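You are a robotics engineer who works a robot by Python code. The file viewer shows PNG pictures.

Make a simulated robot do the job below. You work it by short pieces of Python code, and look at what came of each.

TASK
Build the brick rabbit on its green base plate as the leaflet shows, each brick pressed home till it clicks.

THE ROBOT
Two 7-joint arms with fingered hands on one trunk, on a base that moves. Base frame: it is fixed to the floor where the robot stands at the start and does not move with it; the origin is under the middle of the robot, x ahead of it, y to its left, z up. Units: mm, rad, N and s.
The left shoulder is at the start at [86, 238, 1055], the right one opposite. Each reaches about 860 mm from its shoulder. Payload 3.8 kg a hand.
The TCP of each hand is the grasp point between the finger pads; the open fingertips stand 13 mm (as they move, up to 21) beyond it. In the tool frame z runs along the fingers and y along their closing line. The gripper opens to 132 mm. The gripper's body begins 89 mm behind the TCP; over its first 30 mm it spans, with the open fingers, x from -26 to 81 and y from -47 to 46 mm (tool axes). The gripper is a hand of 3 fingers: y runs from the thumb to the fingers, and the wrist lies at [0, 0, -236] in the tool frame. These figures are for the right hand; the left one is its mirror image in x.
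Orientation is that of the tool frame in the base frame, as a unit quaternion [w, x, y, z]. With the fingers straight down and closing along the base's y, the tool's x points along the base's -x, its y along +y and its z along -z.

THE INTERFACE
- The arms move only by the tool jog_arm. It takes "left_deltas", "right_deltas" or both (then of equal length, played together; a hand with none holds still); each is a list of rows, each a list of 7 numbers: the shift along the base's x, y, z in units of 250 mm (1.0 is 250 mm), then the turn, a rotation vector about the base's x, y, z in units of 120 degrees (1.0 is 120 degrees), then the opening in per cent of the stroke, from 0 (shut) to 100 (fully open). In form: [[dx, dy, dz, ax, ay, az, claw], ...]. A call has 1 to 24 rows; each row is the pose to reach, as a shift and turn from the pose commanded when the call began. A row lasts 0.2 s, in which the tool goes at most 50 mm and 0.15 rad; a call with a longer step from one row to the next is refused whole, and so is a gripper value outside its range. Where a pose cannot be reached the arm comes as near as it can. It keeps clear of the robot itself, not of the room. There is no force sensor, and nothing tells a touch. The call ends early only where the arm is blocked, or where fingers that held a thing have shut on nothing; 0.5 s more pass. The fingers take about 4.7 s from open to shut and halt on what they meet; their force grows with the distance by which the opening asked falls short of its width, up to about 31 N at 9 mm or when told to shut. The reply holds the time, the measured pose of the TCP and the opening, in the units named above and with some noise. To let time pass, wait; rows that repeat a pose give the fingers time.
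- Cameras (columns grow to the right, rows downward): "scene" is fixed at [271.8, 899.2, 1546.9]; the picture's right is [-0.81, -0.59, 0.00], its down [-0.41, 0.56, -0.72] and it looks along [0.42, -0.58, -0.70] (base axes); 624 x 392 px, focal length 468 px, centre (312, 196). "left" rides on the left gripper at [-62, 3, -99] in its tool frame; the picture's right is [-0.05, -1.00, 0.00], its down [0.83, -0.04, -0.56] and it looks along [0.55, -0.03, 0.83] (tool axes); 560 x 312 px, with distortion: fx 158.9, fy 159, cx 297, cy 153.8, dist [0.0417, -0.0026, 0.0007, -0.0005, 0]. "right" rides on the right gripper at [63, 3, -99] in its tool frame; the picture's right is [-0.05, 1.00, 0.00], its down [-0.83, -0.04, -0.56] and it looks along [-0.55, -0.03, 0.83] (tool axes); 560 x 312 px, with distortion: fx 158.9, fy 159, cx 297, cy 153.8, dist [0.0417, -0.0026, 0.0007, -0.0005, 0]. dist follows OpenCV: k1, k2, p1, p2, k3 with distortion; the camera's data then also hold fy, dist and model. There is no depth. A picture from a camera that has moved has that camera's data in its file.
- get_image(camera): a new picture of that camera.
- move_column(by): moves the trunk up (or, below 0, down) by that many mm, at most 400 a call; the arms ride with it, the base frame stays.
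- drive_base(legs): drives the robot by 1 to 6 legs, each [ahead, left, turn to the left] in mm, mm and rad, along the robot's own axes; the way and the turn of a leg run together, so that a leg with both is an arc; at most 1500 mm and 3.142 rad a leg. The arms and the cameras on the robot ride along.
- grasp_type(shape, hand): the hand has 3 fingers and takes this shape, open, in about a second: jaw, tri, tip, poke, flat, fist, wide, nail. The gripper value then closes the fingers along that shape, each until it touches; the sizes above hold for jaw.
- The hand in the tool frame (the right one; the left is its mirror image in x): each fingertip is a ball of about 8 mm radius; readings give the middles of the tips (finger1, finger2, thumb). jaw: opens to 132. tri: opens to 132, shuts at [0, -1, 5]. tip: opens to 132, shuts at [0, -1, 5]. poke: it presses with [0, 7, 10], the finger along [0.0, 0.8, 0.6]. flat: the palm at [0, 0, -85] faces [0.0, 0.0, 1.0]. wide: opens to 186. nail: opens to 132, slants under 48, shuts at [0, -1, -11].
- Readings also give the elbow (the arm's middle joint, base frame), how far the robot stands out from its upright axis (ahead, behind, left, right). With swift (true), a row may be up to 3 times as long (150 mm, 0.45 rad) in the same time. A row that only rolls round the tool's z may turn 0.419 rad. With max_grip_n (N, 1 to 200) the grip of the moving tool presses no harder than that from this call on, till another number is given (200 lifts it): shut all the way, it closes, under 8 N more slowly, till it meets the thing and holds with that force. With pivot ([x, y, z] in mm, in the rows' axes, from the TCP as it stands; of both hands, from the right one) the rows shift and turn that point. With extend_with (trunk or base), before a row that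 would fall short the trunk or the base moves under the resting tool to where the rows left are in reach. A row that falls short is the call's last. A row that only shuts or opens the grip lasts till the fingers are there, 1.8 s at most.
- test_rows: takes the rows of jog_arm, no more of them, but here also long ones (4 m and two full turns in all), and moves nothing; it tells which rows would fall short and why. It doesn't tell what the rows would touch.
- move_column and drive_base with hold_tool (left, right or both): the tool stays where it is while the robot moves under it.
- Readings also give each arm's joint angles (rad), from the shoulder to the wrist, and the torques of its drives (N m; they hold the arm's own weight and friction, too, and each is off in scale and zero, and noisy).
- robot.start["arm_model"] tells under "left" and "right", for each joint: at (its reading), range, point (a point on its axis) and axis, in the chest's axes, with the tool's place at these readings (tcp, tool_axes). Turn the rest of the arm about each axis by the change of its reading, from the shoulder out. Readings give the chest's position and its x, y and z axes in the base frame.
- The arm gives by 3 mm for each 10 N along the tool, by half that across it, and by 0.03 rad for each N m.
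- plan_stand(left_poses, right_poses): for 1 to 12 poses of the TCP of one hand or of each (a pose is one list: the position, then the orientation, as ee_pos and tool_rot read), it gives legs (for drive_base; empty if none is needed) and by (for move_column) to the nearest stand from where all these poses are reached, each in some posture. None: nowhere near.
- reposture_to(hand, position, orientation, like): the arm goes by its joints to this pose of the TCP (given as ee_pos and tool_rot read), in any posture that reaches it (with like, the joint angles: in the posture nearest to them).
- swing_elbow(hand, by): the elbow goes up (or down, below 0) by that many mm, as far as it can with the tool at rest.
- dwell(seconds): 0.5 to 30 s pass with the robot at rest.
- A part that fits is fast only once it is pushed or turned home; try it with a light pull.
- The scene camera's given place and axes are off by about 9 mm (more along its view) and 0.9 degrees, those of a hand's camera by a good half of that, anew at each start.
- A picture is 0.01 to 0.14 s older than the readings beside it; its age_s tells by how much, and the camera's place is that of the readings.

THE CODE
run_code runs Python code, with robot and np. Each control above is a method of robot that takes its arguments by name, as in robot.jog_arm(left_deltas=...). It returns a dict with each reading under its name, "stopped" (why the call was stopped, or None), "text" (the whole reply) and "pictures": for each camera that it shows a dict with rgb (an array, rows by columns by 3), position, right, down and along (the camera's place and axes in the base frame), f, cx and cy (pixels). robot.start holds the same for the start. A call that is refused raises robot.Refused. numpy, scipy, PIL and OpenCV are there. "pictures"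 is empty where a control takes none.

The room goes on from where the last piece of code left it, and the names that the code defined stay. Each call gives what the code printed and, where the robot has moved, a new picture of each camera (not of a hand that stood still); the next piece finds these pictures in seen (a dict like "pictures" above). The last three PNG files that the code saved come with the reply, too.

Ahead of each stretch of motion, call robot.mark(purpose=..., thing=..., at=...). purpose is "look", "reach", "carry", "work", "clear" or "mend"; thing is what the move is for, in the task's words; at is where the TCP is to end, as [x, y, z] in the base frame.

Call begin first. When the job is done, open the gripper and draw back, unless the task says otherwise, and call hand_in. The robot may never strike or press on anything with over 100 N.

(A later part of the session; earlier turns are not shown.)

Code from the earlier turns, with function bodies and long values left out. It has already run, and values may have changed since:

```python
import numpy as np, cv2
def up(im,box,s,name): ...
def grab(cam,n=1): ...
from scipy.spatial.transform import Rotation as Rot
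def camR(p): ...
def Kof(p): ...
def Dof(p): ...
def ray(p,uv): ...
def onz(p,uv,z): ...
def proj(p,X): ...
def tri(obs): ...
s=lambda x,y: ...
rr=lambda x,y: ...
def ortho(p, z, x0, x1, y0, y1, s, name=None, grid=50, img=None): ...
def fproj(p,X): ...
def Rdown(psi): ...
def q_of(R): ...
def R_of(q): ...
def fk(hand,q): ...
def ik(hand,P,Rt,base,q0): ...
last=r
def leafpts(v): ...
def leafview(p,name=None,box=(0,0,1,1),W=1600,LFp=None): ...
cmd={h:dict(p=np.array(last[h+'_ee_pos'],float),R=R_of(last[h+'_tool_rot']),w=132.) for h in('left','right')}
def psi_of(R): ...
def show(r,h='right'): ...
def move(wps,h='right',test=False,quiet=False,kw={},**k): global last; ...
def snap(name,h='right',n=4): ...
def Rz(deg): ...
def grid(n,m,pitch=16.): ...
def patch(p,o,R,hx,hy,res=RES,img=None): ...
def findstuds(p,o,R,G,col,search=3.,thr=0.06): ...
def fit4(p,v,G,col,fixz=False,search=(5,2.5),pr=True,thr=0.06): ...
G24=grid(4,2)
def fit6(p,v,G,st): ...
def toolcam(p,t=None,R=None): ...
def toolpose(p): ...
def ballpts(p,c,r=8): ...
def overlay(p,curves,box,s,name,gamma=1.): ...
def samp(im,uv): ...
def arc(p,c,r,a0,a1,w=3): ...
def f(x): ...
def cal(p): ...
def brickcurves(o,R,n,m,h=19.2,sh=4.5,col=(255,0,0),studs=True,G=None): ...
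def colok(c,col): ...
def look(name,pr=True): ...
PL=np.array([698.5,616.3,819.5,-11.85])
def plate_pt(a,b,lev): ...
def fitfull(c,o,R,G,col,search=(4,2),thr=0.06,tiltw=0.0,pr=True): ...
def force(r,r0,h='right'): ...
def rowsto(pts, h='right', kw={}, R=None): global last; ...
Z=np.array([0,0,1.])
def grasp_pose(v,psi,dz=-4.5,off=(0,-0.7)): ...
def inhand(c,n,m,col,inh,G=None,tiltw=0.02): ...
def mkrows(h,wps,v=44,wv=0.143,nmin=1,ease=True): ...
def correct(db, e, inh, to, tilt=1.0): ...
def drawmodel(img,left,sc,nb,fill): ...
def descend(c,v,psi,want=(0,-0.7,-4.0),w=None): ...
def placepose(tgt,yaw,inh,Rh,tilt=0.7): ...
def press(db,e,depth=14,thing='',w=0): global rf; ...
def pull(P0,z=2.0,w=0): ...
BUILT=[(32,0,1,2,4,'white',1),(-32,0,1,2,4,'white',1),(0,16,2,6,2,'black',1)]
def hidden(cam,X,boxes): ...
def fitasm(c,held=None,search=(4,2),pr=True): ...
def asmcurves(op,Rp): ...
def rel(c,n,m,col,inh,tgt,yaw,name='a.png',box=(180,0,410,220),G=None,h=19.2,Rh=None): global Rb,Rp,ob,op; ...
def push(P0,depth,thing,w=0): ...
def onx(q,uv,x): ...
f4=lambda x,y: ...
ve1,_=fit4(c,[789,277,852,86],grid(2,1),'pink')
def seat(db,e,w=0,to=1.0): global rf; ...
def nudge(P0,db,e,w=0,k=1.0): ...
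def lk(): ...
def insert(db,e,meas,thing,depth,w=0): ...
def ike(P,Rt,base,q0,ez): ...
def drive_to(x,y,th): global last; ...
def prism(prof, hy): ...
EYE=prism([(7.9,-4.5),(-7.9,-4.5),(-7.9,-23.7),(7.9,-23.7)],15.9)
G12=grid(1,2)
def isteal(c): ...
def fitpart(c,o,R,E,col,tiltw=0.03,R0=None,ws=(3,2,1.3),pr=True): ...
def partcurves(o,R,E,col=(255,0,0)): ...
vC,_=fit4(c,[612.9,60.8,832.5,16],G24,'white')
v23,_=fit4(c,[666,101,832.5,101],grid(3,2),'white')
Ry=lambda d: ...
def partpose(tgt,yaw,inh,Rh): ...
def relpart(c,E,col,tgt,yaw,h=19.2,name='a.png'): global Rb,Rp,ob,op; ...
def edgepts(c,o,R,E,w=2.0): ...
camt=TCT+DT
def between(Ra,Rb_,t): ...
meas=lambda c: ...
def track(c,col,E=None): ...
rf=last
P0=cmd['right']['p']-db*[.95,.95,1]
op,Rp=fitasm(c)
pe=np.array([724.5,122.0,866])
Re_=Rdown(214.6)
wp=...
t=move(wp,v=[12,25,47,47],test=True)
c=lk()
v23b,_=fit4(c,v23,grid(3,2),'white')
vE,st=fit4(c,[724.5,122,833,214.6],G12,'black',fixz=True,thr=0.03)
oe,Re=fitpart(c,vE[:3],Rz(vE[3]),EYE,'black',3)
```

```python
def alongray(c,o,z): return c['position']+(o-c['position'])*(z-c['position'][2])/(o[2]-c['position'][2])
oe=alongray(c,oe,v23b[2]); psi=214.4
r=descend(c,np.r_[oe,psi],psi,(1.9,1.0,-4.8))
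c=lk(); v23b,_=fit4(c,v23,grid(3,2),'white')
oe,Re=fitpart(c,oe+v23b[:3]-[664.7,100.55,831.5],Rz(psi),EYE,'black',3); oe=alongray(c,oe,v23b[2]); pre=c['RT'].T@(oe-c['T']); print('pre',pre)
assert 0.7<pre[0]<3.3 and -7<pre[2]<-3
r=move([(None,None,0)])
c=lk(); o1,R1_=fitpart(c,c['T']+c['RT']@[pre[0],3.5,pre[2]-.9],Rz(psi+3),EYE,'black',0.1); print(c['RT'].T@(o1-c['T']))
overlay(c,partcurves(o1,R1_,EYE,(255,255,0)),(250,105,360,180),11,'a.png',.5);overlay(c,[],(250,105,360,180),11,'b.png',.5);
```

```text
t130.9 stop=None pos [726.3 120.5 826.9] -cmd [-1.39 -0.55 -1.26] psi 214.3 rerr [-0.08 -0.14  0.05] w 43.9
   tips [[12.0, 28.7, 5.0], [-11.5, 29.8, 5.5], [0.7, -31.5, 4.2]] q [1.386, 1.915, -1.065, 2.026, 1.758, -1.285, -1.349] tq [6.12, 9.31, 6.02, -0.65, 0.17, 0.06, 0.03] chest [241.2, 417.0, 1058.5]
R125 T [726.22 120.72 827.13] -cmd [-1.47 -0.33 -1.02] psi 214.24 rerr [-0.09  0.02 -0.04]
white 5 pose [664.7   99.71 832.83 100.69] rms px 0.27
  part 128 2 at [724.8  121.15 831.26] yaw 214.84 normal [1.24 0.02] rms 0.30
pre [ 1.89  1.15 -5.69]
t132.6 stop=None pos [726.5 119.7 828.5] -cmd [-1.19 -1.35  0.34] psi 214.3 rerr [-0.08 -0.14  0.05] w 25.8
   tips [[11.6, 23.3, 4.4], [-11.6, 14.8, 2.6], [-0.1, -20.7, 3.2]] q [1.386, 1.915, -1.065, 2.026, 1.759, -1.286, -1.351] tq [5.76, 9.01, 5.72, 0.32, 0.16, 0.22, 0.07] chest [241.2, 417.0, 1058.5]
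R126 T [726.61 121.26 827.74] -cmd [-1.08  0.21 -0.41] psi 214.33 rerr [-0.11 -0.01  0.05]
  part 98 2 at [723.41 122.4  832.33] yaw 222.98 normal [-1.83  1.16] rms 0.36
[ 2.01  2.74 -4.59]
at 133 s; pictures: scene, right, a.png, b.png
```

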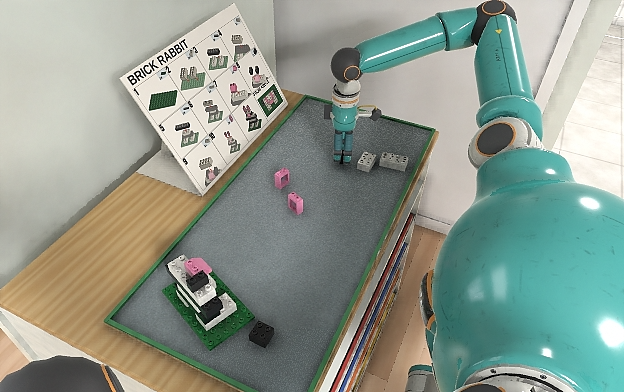

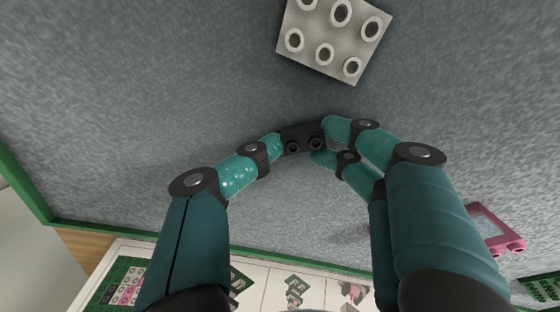

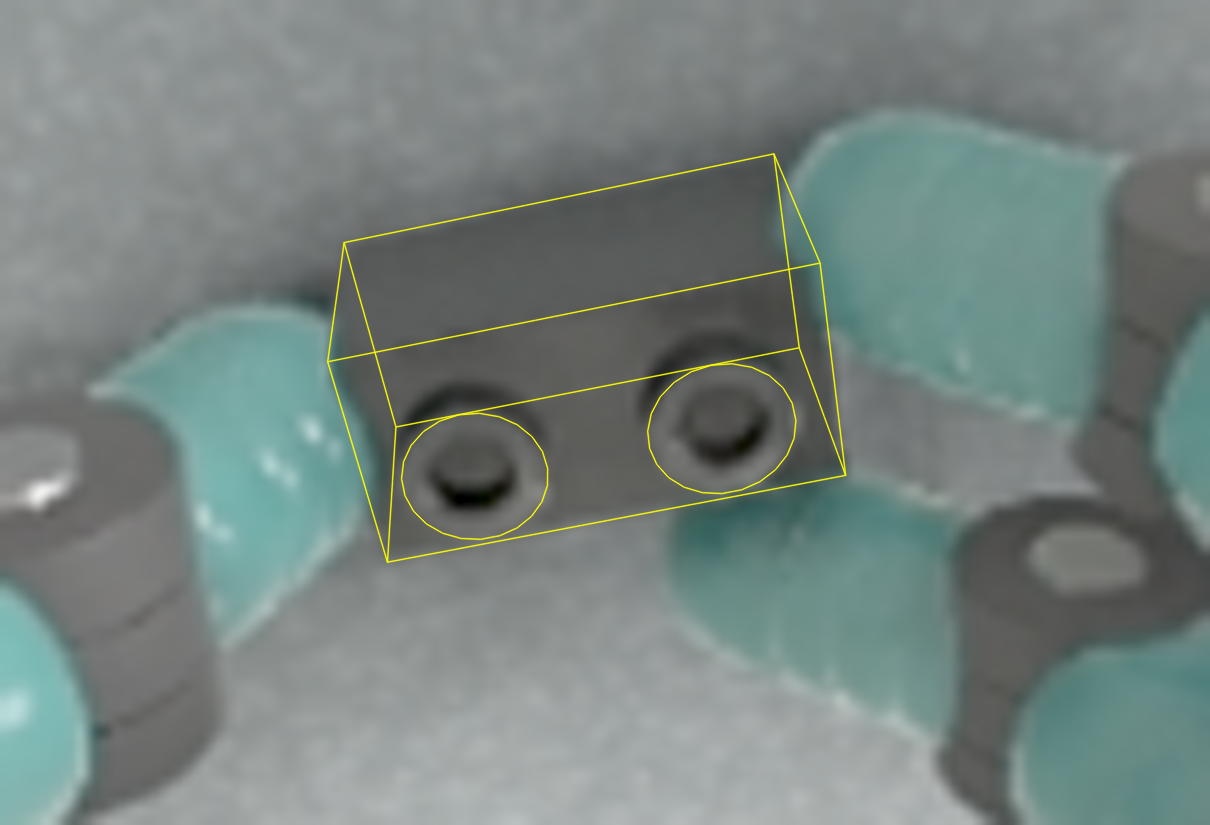

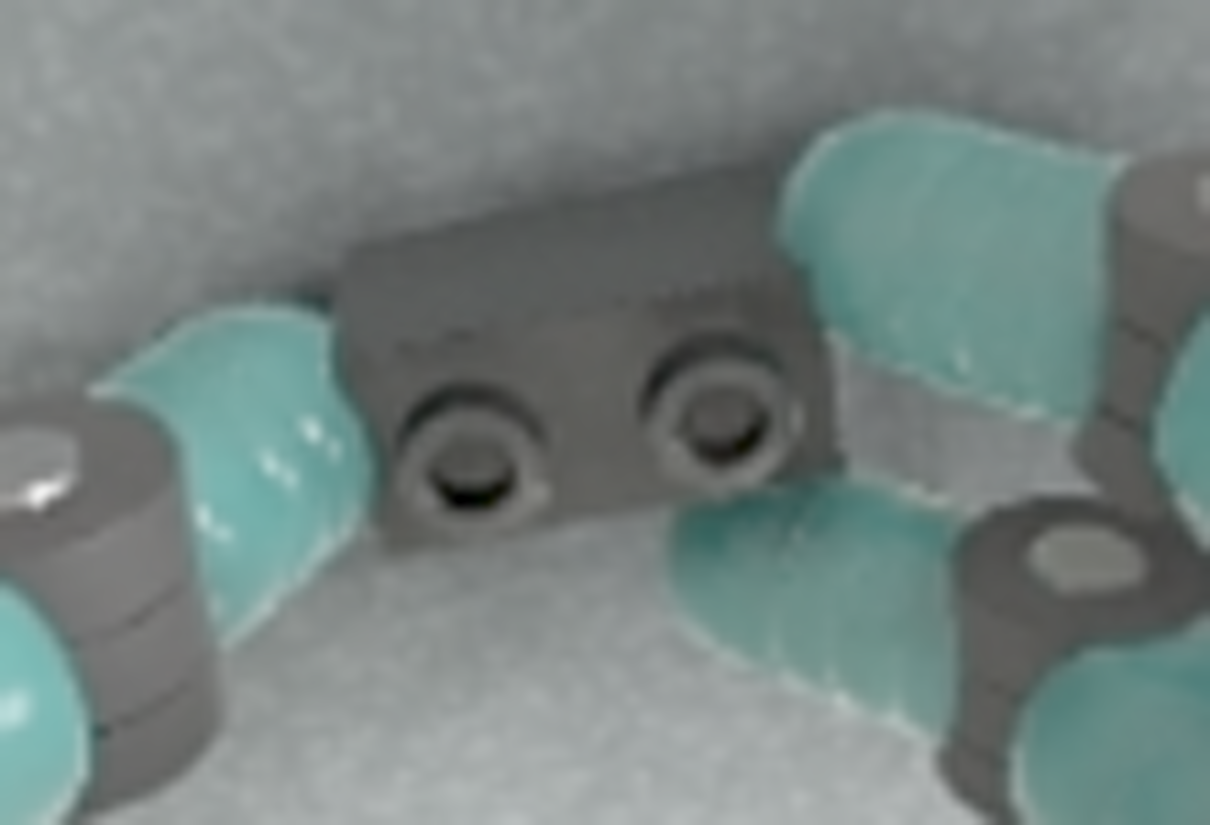

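```python
inh=c['RT'].T@(o1-c['T']); Rh=c['RT'].T@R1_
T,Rt=partpose((24,16,6),180,inh,Rh)
robot.mark(purpose='carry',thing='second black 1x2 brick (eye)',at=T.tolist())
r=move([(cmd['right']['p']+[0,3,40],None,0),([722,190,900],between(cmd['right']['R'],Rt,.15),0)],v=[20,44])
c=lk(); o1,R1_=fitpart(c,c['T']+c['RT']@inh,c['RT']@Rh,EYE,'black',0.05,ws=(2,1.3,1)); p_=c['RT'].T@(o1-c['T']); print(p_)
overlay(c,partcurves(o1,R1_,EYE,(255,255,0)),(250,105,360,180),11,'b.png',.5)
assert np.linalg.norm(p_-inh)<3
Rh=c['RT'].T@R1_; inh=camt+(p_-camt)*(pre[2]-0.6-camt[2])/(p_[2]-camt[2]); print(inh,np.degrees(Rot.from_matrix(Rh@np.diag([1,-1,-1.])).as_rotvec()))
T,Rt=partpose((24,16,6),180,inh,Rh); side=Rz(PL[3])@[4.5,0,0]; BIAS=np.array([-0.8,-0.3,-0.7])
wp=[([715,440,955],between(cmd['right']['R'],Rt,.6),0),(T+side+[0,-6,42],Rt,0),(T+side-BIAS+Z*26,Rt,0),(T+side-BIAS+Z*9,Rt,0)]
t=move(wp,v=[47,47,16,14],test=True); assert 'every row' in t['text']
r=move(wp,v=[47,47,16,14])
meas=lambda c: relpart(c,EYE,'black',(24,16,6),180)
c=lk(); db,e=meas(c)
```

```text
t134.2 stop=None pos [720.7 189.7 899.5] -cmd [-1.3 -0.3 -0.5] psi 206.2 rerr [-0.2  -0.02  0.24] w 22.6
   tips [[11.6, 23.3, 4.4], [-11.6, 8.5, 1.4], [-0.2, -17.6, 3.6]] q [1.63, 1.789, -0.997, 2.053, 1.82, -1.557, -1.011] tq [7.64, 6.9, 5.54, -0.21, 0.26, 0.15, 0.01] chest [241.2, 416.8, 1058.3]
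R127 T [720.11 189.43 898.91] -cmd [-1.89 -0.57 -1.09] psi 206.33 rerr [-0.09  0.02  0.33]
  part 104 2 at [716.17 192.27 903.39] yaw 215.52 normal [-3.59  2.16] rms 0.19
[ 2.29  4.31 -4.46]
[ 3.38  4.25 -6.29] [ 3.96 -2.03 -9.13]
13 every row is in reach
right fingertips at the last pose, as now bent (base frame): [[726.0, 644.0, 935.0], [744.0, 622.0, 936.0], [723.0, 601.0, 934.0]]
t137.2 stop=None pos [730.2 617.  937.1] -cmd [ 0.34 -1.46 -1.31] psi 158.5 rerr [ 0.04 -0.22 -0.14] w 22.1
   tips [[11.6, 23.3, 4.4], [-12.6, 10.3, 2.8], [-0.2, -17.6, 3.6]] q [2.147, 0.527, -1.15, 1.161, 1.632, -1.705, 0.234] tq [17.46, 5.06, 5.88, 1.2, 0.16, 0.33, 0.08] chest [241.3, 416.9, 1058.3]
R128 T [729.36 617.6  937.71] -cmd [-0.5  -0.86 -0.7 ] psi 158.51 rerr [-0.05 -0.16 -0.13]
  asm gggggwwwwwwpp at [695.73 612.99 818.98] yaw 347.77 normal [0.09 0.31] rms 0.13
  in plate frame: top off [ 5.33 -1.07 11.2 ] bottom off [ 5.4  -0.95 11.2 ] rot [ 0.3  -0.19 -0.48]  in hand [ 3.42  4.03 -7.21]
at 137 s; pictures: scene, right, b.png, a.png
```

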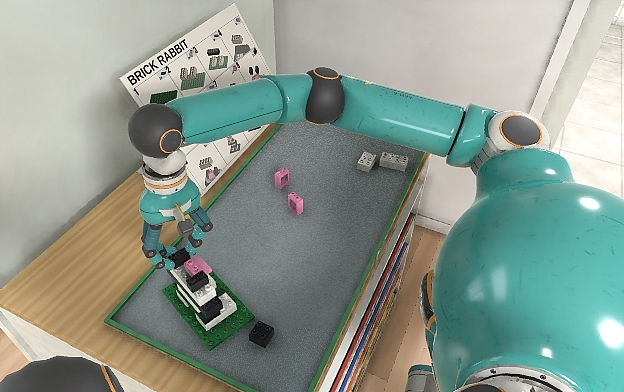

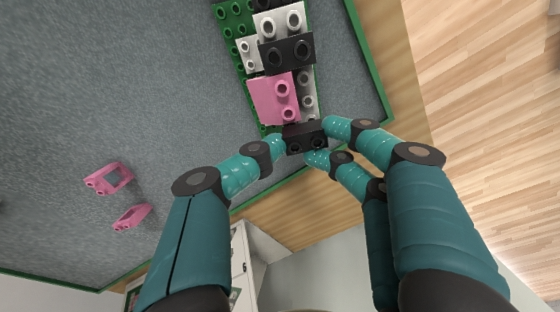

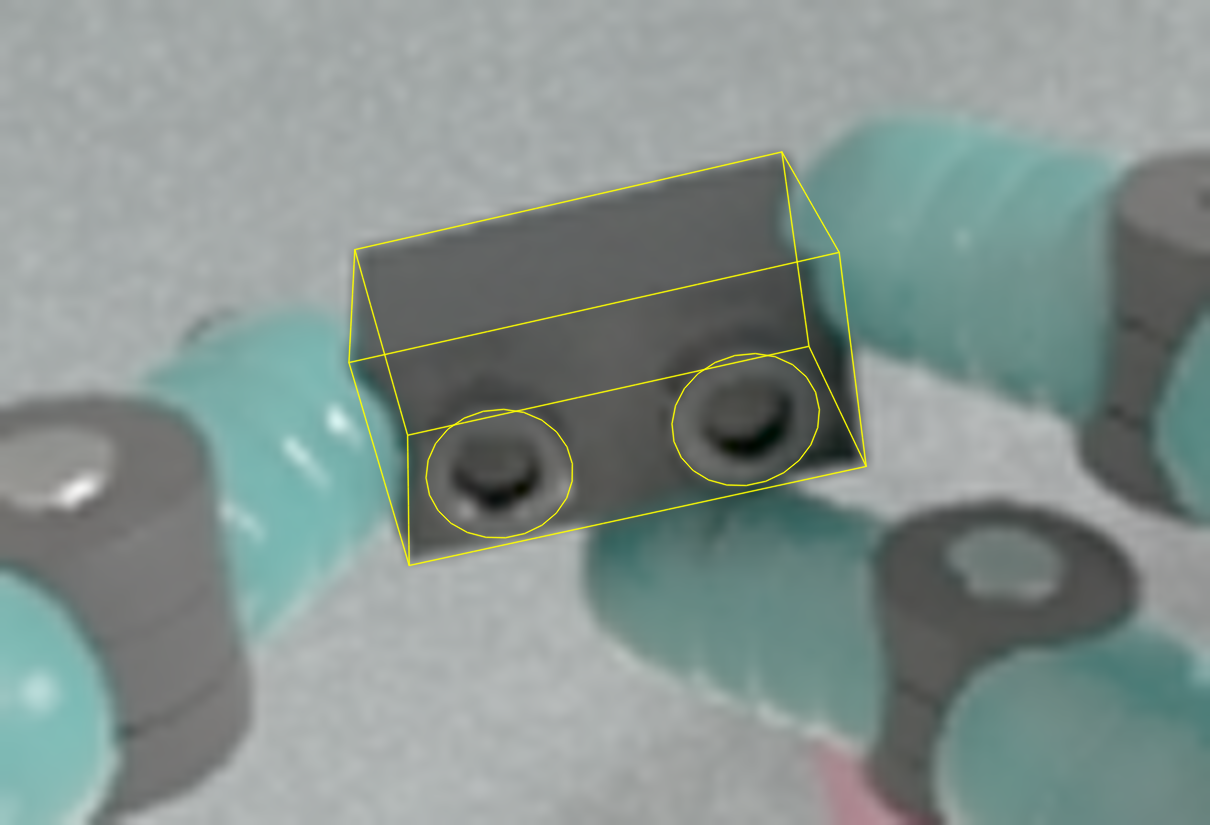

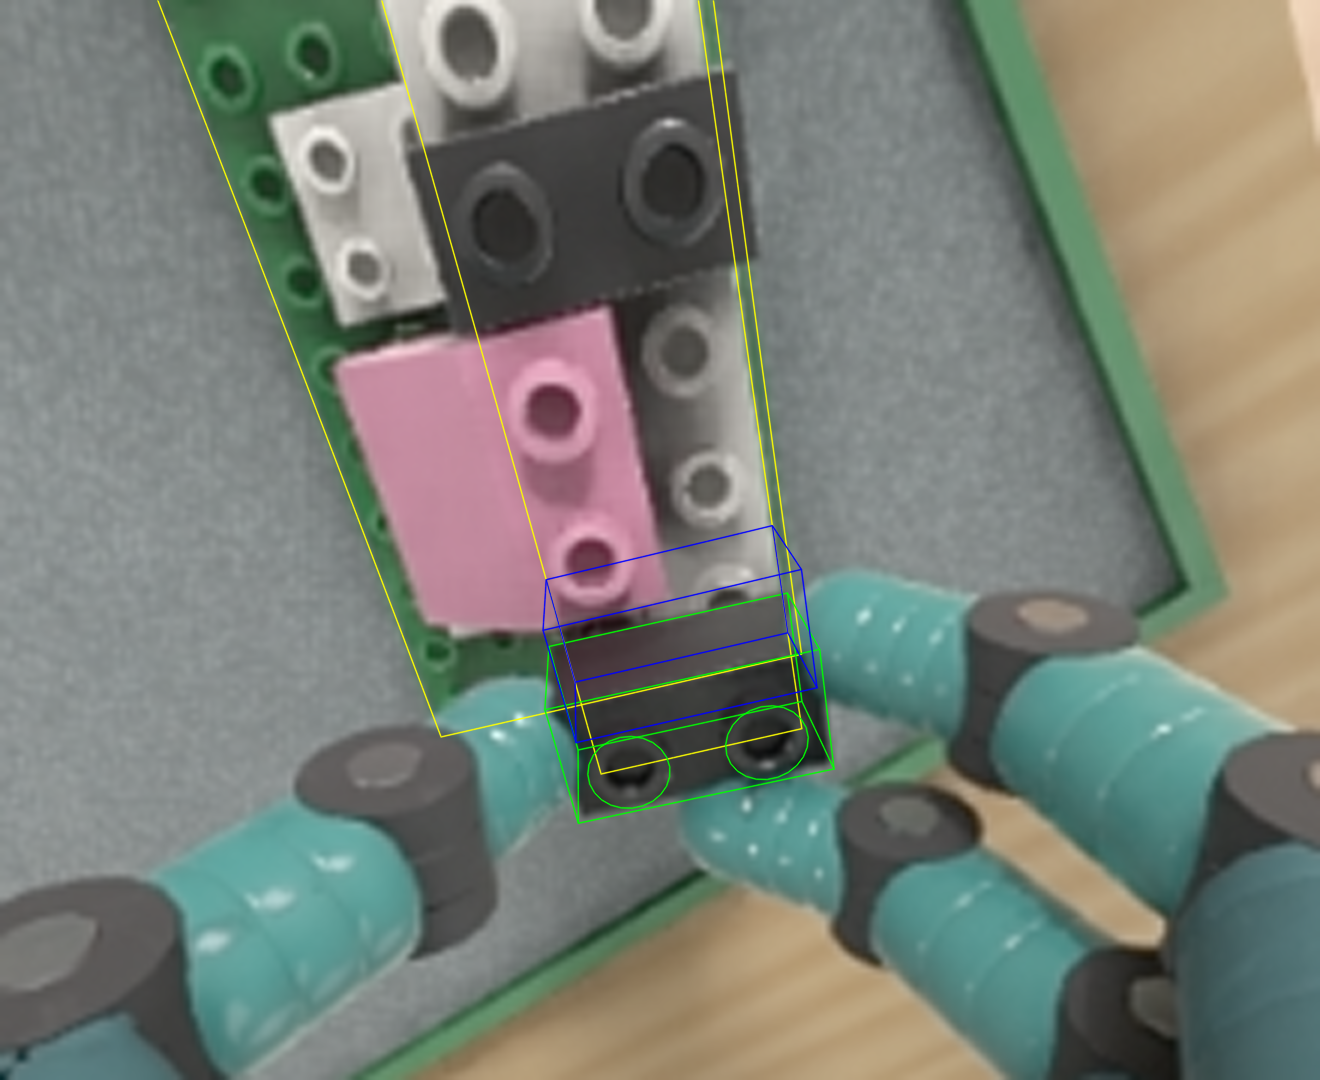

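```python
db[2]-=0.6
rf=last; P0=cmd['right']['p']-db*[.96,.96,1]
rowsto([((P0+Z*8+cmd['right']['p'])/2,0),(P0+Z*7,0),(P0+Z*4,0),(P0+Z*1.2,0)],R=Rz(-0.6*e[2])@cmd['right']['R'])
db,e=meas(lk()); print('F',force(last,rf))
if np.linalg.norm(db[:2])<1.0 and db[2]<4.2:
    push(P0,11,'second black 1x2 brick (eye)'); db,e=meas(lk())
```

```text
t138.3 stop=None pos [725.4 617.9 931.9] -cmd [ 0.44 -2.49  2.9 ] psi 159.1 rerr [ 0.05 -0.24  0.14] w 21.7
   tips [[11.6, 23.3, 4.4], [-12.6, 10.3, 2.8], [-0.2, -17.6, 3.6]] q [2.135, 0.524, -1.15, 1.183, 1.625, -1.696, 0.244] tq [14.09, 2.27, 4.25, 1.99, 0.41, 0.57, 0.16] chest [241.0, 416.6, 1058.4]
R129 T [724.64 620.55 931.94] -cmd [-0.32  0.15  2.93] psi 158.97 rerr [ 0.12 -0.24  0.04]
  asm ggggwwwwwwppb at [696.07 614.57 820.15] yaw 347.88 normal [0.01 0.23] rms 0.19
  in plate frame: top off [ 0.2  -0.69  3.97] bottom off [ 0.27 -0.53  3.98] rot [ 0.4  -0.17 -1.51]  in hand [ 3.41  3.99 -6.96]
F [-1.22  1.84 -7.16]
t139.3 stop=None pos [725.  618.5 926.4] -cmd [ 0.04 -1.89  9.6 ] psi 159.0 rerr [ 0.07 -0.13  0.03] w 24.2
   tips [[12.5, 24.3, 5.2], [-12.6, 10.3, 2.8], [-0.3, -16.1, 1.7]] q [2.145, 0.534, -1.183, 1.187, 1.651, -1.672, 0.243] tq [7.6, -0.54, 0.0, 1.91, 0.53, 0.51, 0.06] chest [241.7, 415.7, 1057.6]
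F [ -1.85   2.74 -21.07]
R130 T [724.65 619.53 926.9 ] -cmd [-0.31 -0.87 10.1 ] psi 159.02 rerr [0.31 0.04 0.08]
  asm ggggwwwwwwppb at [696.15 614.55 820.19] yaw 348.01 normal [0.1  0.11] rms 0.16
  in plate frame: top off [ 0.38 -0.33  0.51] bottom off [ 0.37 -0.16  0.51] rot [ 0.41  0.04 -1.46]  in hand [ 3.47  5.32 -8.44]
at 139 s; pictures: scene, right, a.png
```

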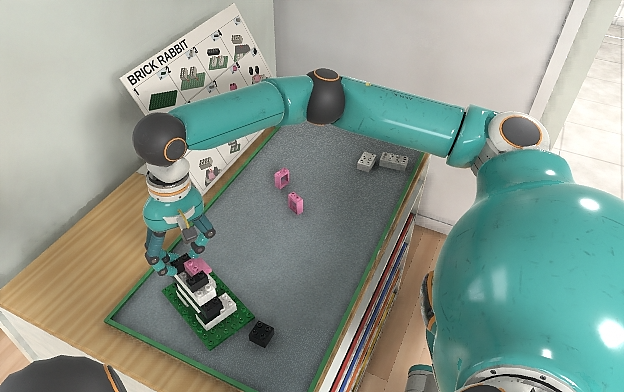

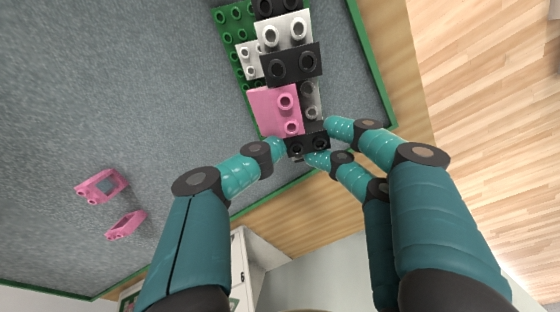

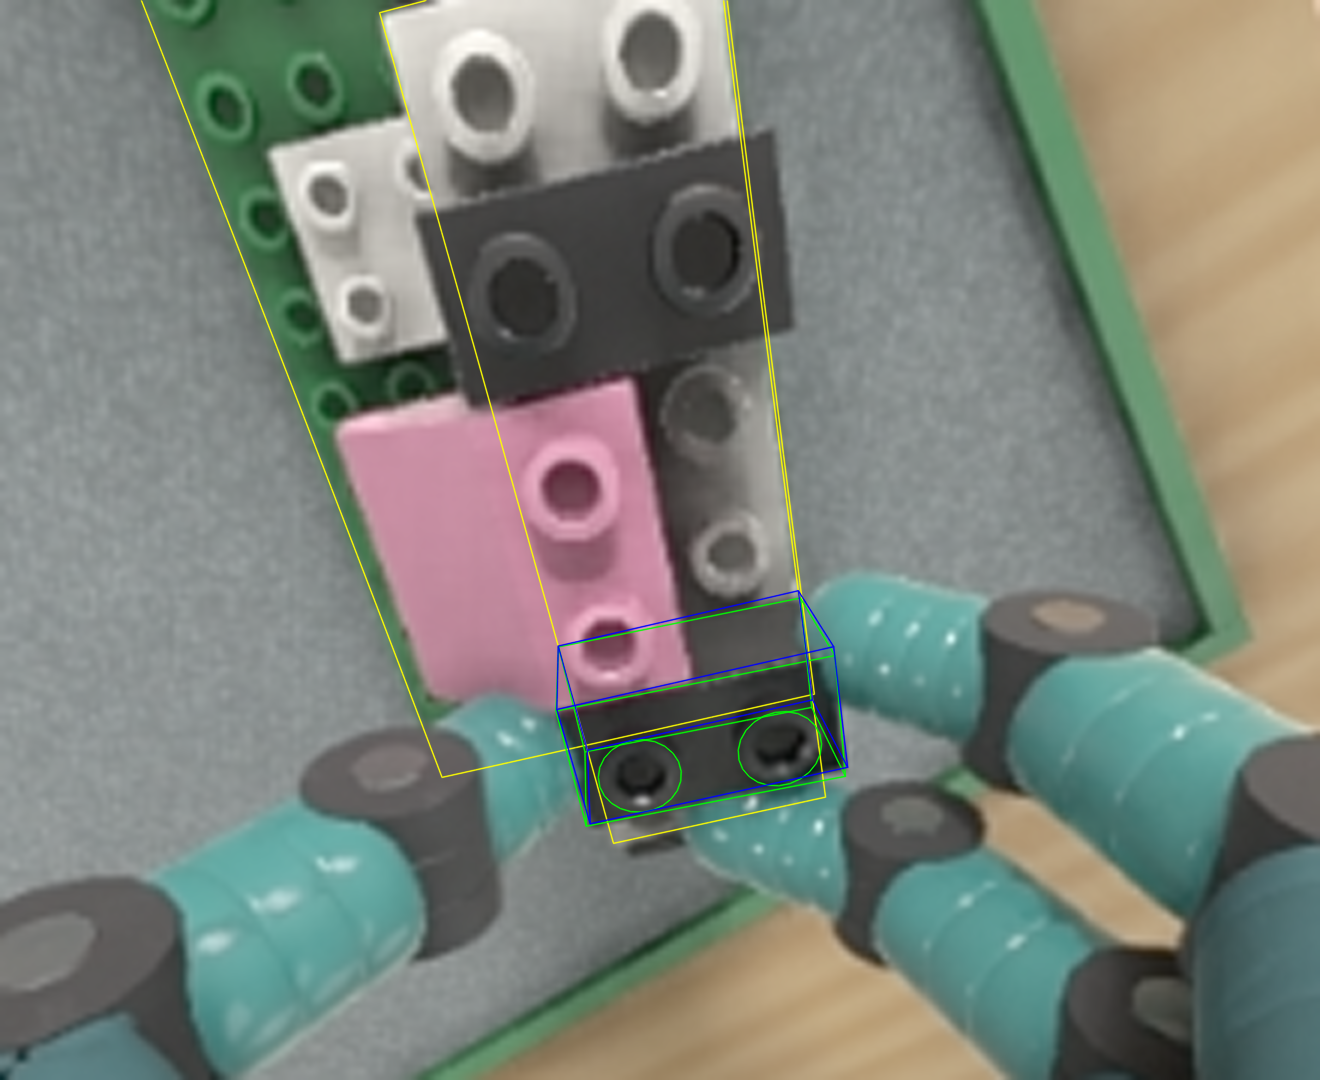

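```python
pull(P0,2.0); print('F',force(last,rf))
db,e=meas(lk())
assert db[2]<1.2
BUILT.append((24,16,6,1,2,'black',1))
robot.mark(purpose='clear',thing='second black 1x2 brick (eye)',at=(P0+Z*32).tolist())
r=rowsto([(P0+Z*-1.5,0),(P0+Z*-1.5,48)],kw=dict(max_grip_n=20))
c=lk(); op,Rp=fitasm(c); overlay(c,asmcurves(op,Rp),(190,20,410,200),5,'b.png',.7);
print((c['T']+c['tips']@c['RT'].T-op)@Rp)
```

```text
t140.4 stop=None pos [722.8 618.4 928.5] -cmd [-2.16 -1.99 -1.3 ] psi 159.1 rerr [-0.    0.11  0.17] w 21.9
   tips [[11.6, 25.5, 6.3], [-12.1, 6.4, 2.4], [0.1, -14.6, 2.2]] q [2.15, 0.532, -1.18, 1.182, 1.653, -1.681, 0.243] tq [17.03, 3.81, 5.51, 1.25, 0.34, 0.21, 0.05] chest [242.8, 416.9, 1057.4]
F [-0.92 -0.2  -1.4 ]
R131 T [724.89 618.97 928.79] -cmd [-0.08 -1.42 -1.01] psi 159.01 rerr [0.05 0.14 0.08]
  asm ggggwwwwwwppbb at [696.41 612.87 821.32] yaw 347.35 normal [0.17 1.63] rms 0.21
  in plate frame: top off [ 0.58 -1.16 -0.18] bottom off [ 0.44 -0.48 -0.17] rot [ 1.65  0.35 -0.75]  in hand [ 3.39  5.97 -6.65]
t142.1 stop=None pos [722.9 620.2 925. ] -cmd [-2.06 -0.19 -1.3 ] psi 159.0 rerr [-0.13  0.03  0.04] w 51.4
   tips [[12.0, 32.9, 4.6], [-12.0, 31.5, 5.2], [0.2, -36.1, 3.3]] q [2.147, 0.527, -1.182, 1.183, 1.649, -1.677, 0.244] tq [17.3, 5.18, 5.83, 0.95, 0.17, 0.17, -0.01] chest [242.7, 417.0, 1057.5]
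R132 T [724.53 621.03 924.99] -cmd [-0.44  0.64 -1.31] psi 159.02 rerr [-0.04  0.06  0.1 ]
  asm ggggggwwwwwwppbb at [693.64 613.25 819.87] yaw 346.21 normal [-0.12  0.14] rms 0.14
[[ 20.55  49.11 103.21]
 [ 44.14  44.77 101.46]
 [ 23.49 -20.74  99.4 ]]
at 142 s; pictures: scene, right, a.png, b.png
```

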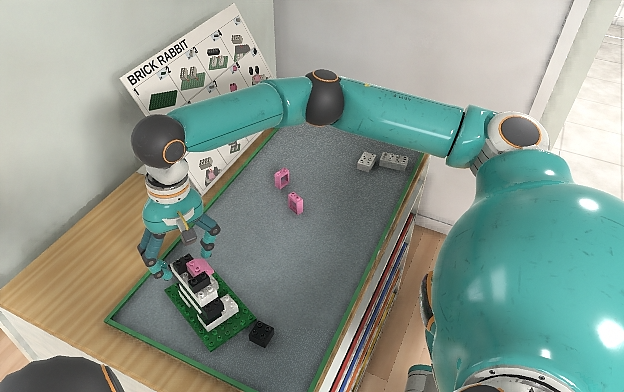

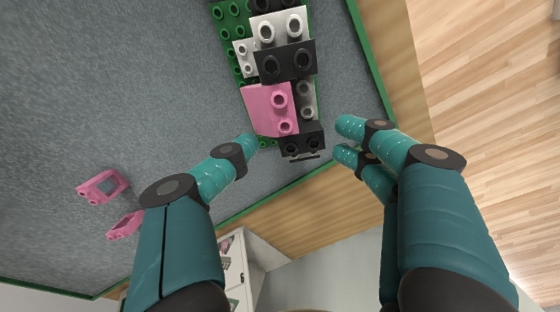

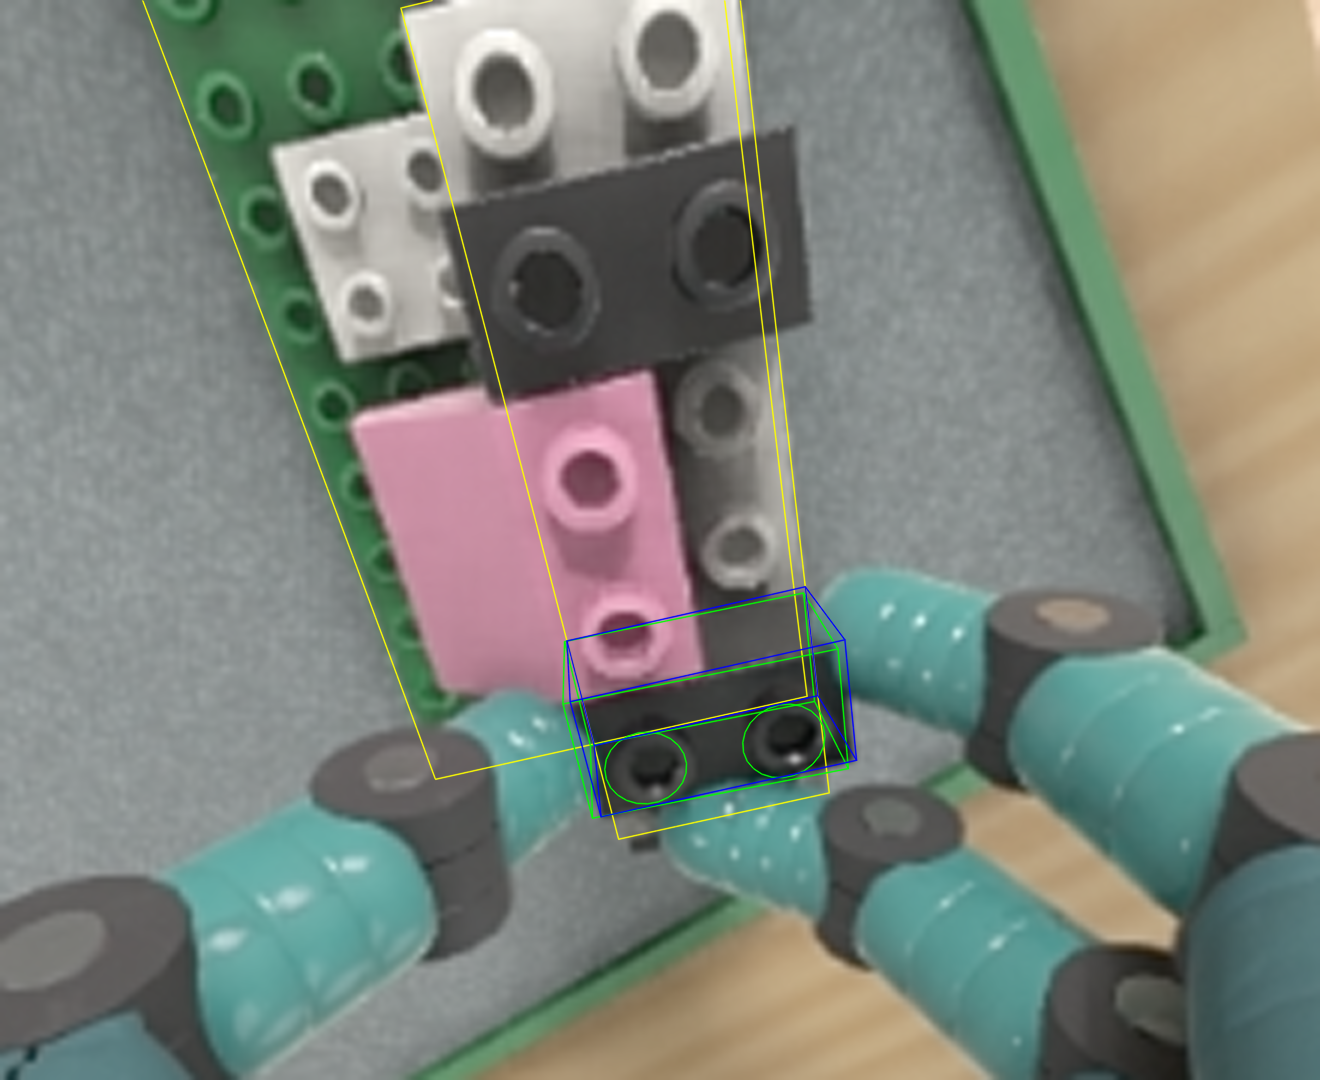

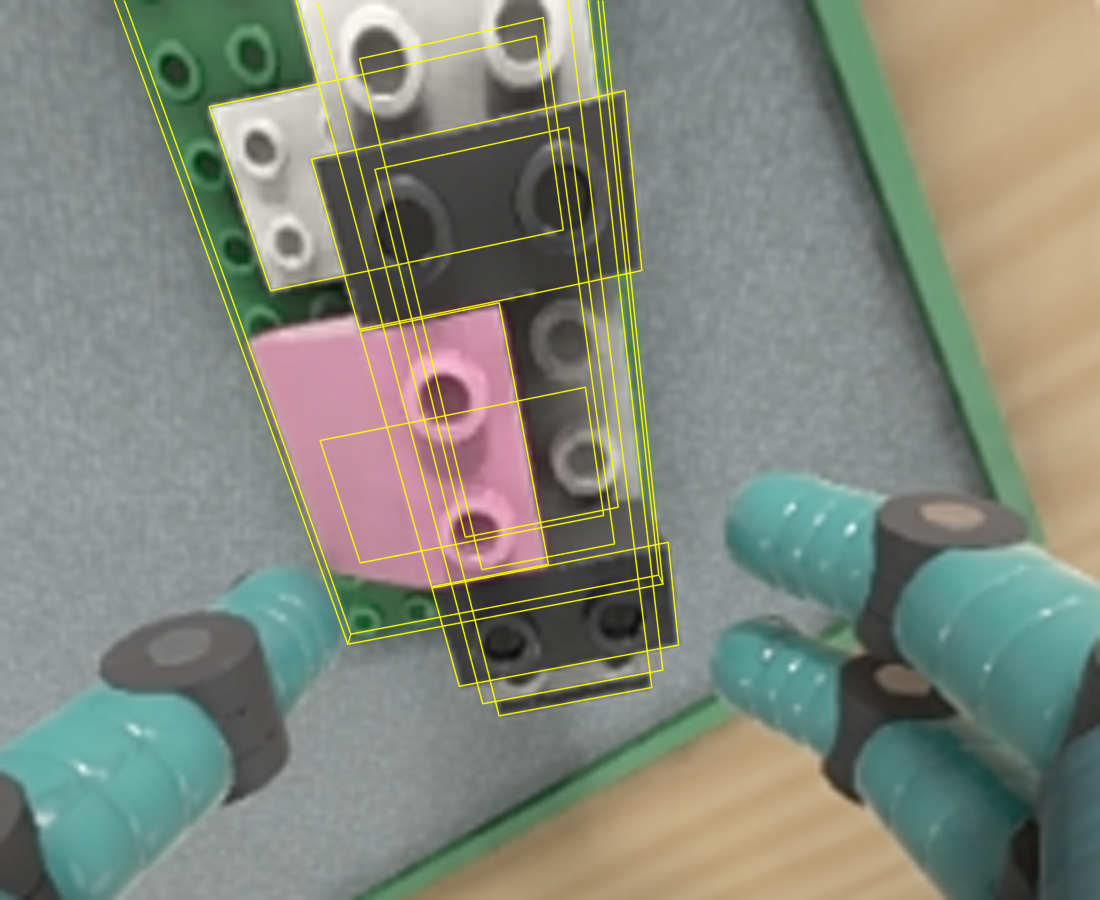

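```python
PL[:]=[693.6,612.8,820.0,-13.8]
wp=[(P0+Rp@[2,-2,10],None,46),(P0+Rp@[2,-2,36],None,44),([685,330,925],Rdown(178),44),([613.3,61.5,868],Rdown(196),44)]
t=move(wp+[([613.3,61.5,826],None,44)],v=[14,25,47,47,25],test=True); assert 'every row' in t['text']
robot.mark(purpose='reach',thing='white 2x4 brick (head)',at=[612,60,828])
r=move(wp,v=[14,25,47,47],kw=dict(max_grip_n=200))
c=lk(); vC,st=fit4(c,vC,G24,'white'); print(c['RT'].T@(vC[:3]-c['T']))
overlay(c,brickcurves(vC[:3],Rz(vC[3]),4,2),(180,20,410,230),4,'a.png',0.7);
```

```text
17 every row is in reach
right fingertips at the last pose, as now bent (base frame): [[592.0, 89.0, 820.0], [615.0, 95.0, 820.0], [623.0, 26.0, 822.0]]
t145.7 stop=None pos [612.1  60.5 866.5] -cmd [-1.2 -1.  -1.5] psi 196.1 rerr [-0.18 -0.37  0.1 ] w 43.2
   tips [[12.3, 29.7, 5.2], [-11.8, 29.8, 5.2], [-0.5, -30.6, 3.9]] q [1.548, 2.396, -1.304, 2.344, 1.887, -1.182, -1.216] tq [0.27, 5.04, 4.58, -0.31, 0.02, 0.02, 0.11] chest [241.7, 416.8, 1058.9]
R133 T [612.51  60.6  866.18] -cmd [-0.79 -0.9  -1.82] psi 196.05 rerr [-0.02 -0.27  0.05]
white 8 pose [610.93  59.79 833.61  15.97] rms px 0.07
[ 1.88 -0.28 32.56]
at 146 s; pictures: scene, right, a.png
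```

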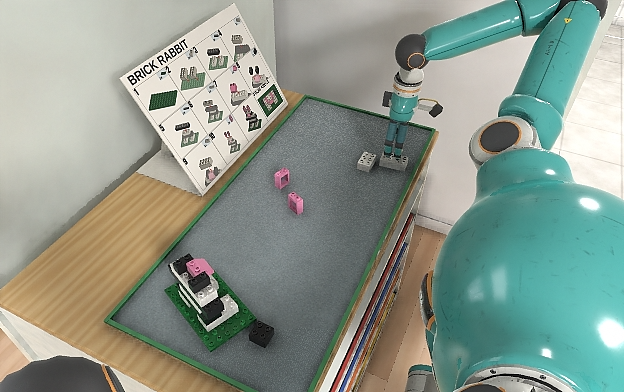

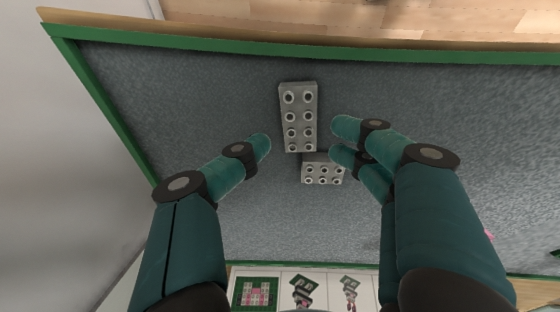

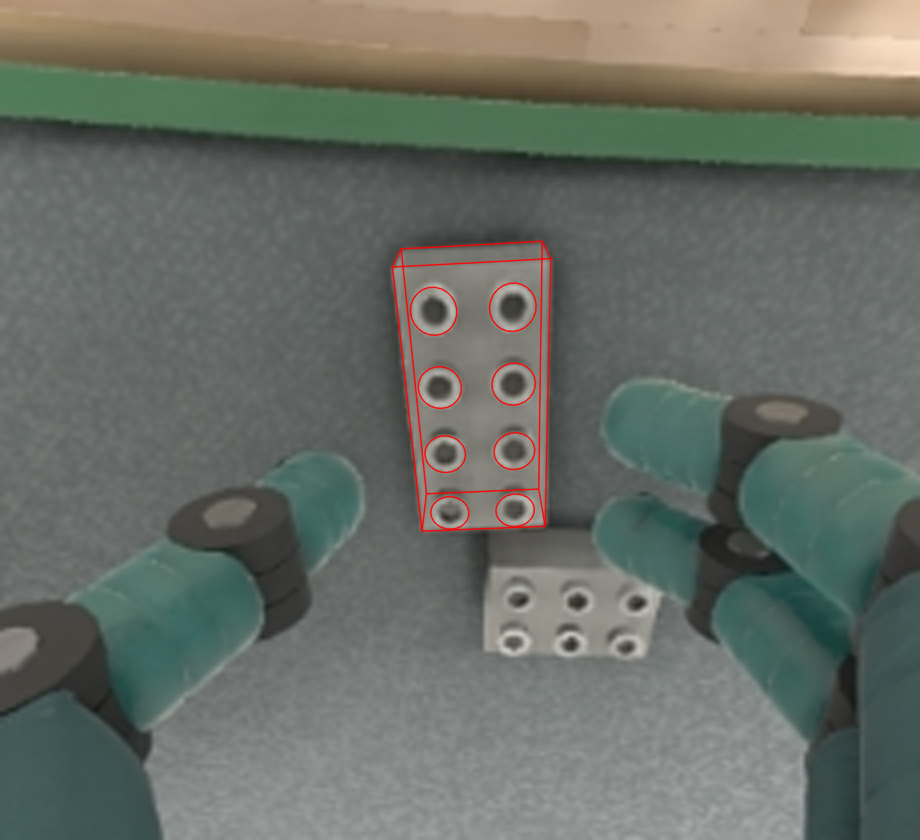

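```python
r=descend(c,vC,vC[3]+180,(0,0.3,-4.9))
c=lk(); inh,Rh=inhand(c,4,2,'white',np.array([0,0,-4.7]))
assert np.linalg.norm(inh-[0,0,-4.9])<2.9
r=move([(None,None,0)])
c=lk(); inh,Rh=inhand(c,4,2,'white',np.array([inh[0],1,inh[2]-0.8]))
assert 24<r['right_gripper_width']<33
T,Rt=placepose((0,16,7),180,inh,Rh,0.9); print(T)
BIAS=np.array([-0.8,-0.4,-0.7])
wp=[(cmd['right']['p']+[0,2,42],None,0),([680,380,950],between(cmd['right']['R'],Rt,.55),0),(T+[0,-12,28],Rt,0),(T-BIAS+Z*8,Rt,0)]
t=move(wp,v=[22,47,47,14],test=True); assert 'every row' in t['text']
robot.mark(purpose='carry',thing='white 2x4 brick (head)',at=T.tolist())
r=move(wp,v=[22,47,47,14])
meas=lambda c: rel(c,4,2,'white',inh,(0,16,7),180)
c=lk(); db,e=meas(c)
```

```text
t146.8 stop=None pos [610.8  59.  828.9] -cmd [-1.   -1.41 -1.63] psi 196.0 rerr [-0.31 -0.27  0.04] w 43.2
   tips [[12.3, 29.7, 5.2], [-11.8, 29.8, 5.2], [-0.5, -30.6, 3.9]] q [1.489, 2.347, -1.381, 2.358, 1.787, -1.066, -1.173] tq [0.5, 6.37, 4.01, -0.02, 0.11, 0.21, 0.05] chest [241.8, 416.8, 1058.9]
R134 T [613.03  59.48 827.48] -cmd [ 1.23 -0.93 -3.05] psi 196.01 rerr [-0.12 -0.1   0.07]
  white 8 at [612.56  59.79 831.54] yaw 195.94 normal [-0.01 -0.04] rms 0.05
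  in hand [ 0.36  0.41 -4.06] [-0.18  0.05  0.07]
t148.2 stop=None pos [610.9  58.9 829.1] -cmd [-0.9  -1.51 -1.43] psi 196.0 rerr [-0.31 -0.27  0.04] w 28.2
   tips [[12.2, 20.9, 4.5], [-12.6, 20.6, 4.7], [-0.3, -20.9, 2.9]] q [1.489, 2.347, -1.381, 2.358, 1.789, -1.066, -1.173] tq [1.15, 6.33, 4.43, -0.48, 0.13, 0.08, 0.08] chest [241.8, 416.8, 1058.9]
R135 T [613.04  59.46 827.58] -cmd [ 1.24 -0.95 -2.95] psi 195.99 rerr [-0.12 -0.11  0.05]
  white 8 at [612.9   59.22 832.63] yaw 195.93 normal [-0.53  0.44] rms 0.06
  in hand [ 0.2  -0.21 -5.05] [ 0.42 -0.32  0.07]
[697.64 628.53 949.35]
17 every row is in reach
right fingertips at the last pose, as now bent (base frame): [[691.0, 651.0, 953.0], [714.0, 646.0, 953.0], [693.0, 608.0, 954.0]]
t152.0 stop=None pos [697.6 627.6 956.8] -cmd [-0.84 -1.33 -1.25] psi 166.6 rerr [-0.3  -0.09  0.29] w 28.3
   tips [[12.2, 20.9, 4.5], [-12.6, 20.6, 4.7], [-0.3, -20.9, 2.9]] q [2.224, 0.463, -1.187, 1.148, 1.677, -1.77, 0.168] tq [17.08, 5.51, 6.0, 0.97, 0.1, 0.21, 0.12] chest [242.4, 416.9, 1058.9]
R136 T [696.66 629.7  956.92] -cmd [-1.78  0.77 -1.14] psi 166.49 rerr [ 0.05 -0.16  0.23]
  white 8 at [695.9  629.81 962.6 ] yaw 166.60 normal [0.49 0.01] rms 0.05
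  asm ggggggggggwwbbww at [691.8  613.44 819.04] yaw 346.21 normal [-0.04  0.1 ] rms 0.13
  in plate frame: top off [0.23 0.64 9.19] bottom off [0.01 0.63 9.19] rot [-0.03  0.53  0.39]  in hand [ 0.78 -0.03 -5.68]
at 152 s; pictures: scene, right, a.png
```

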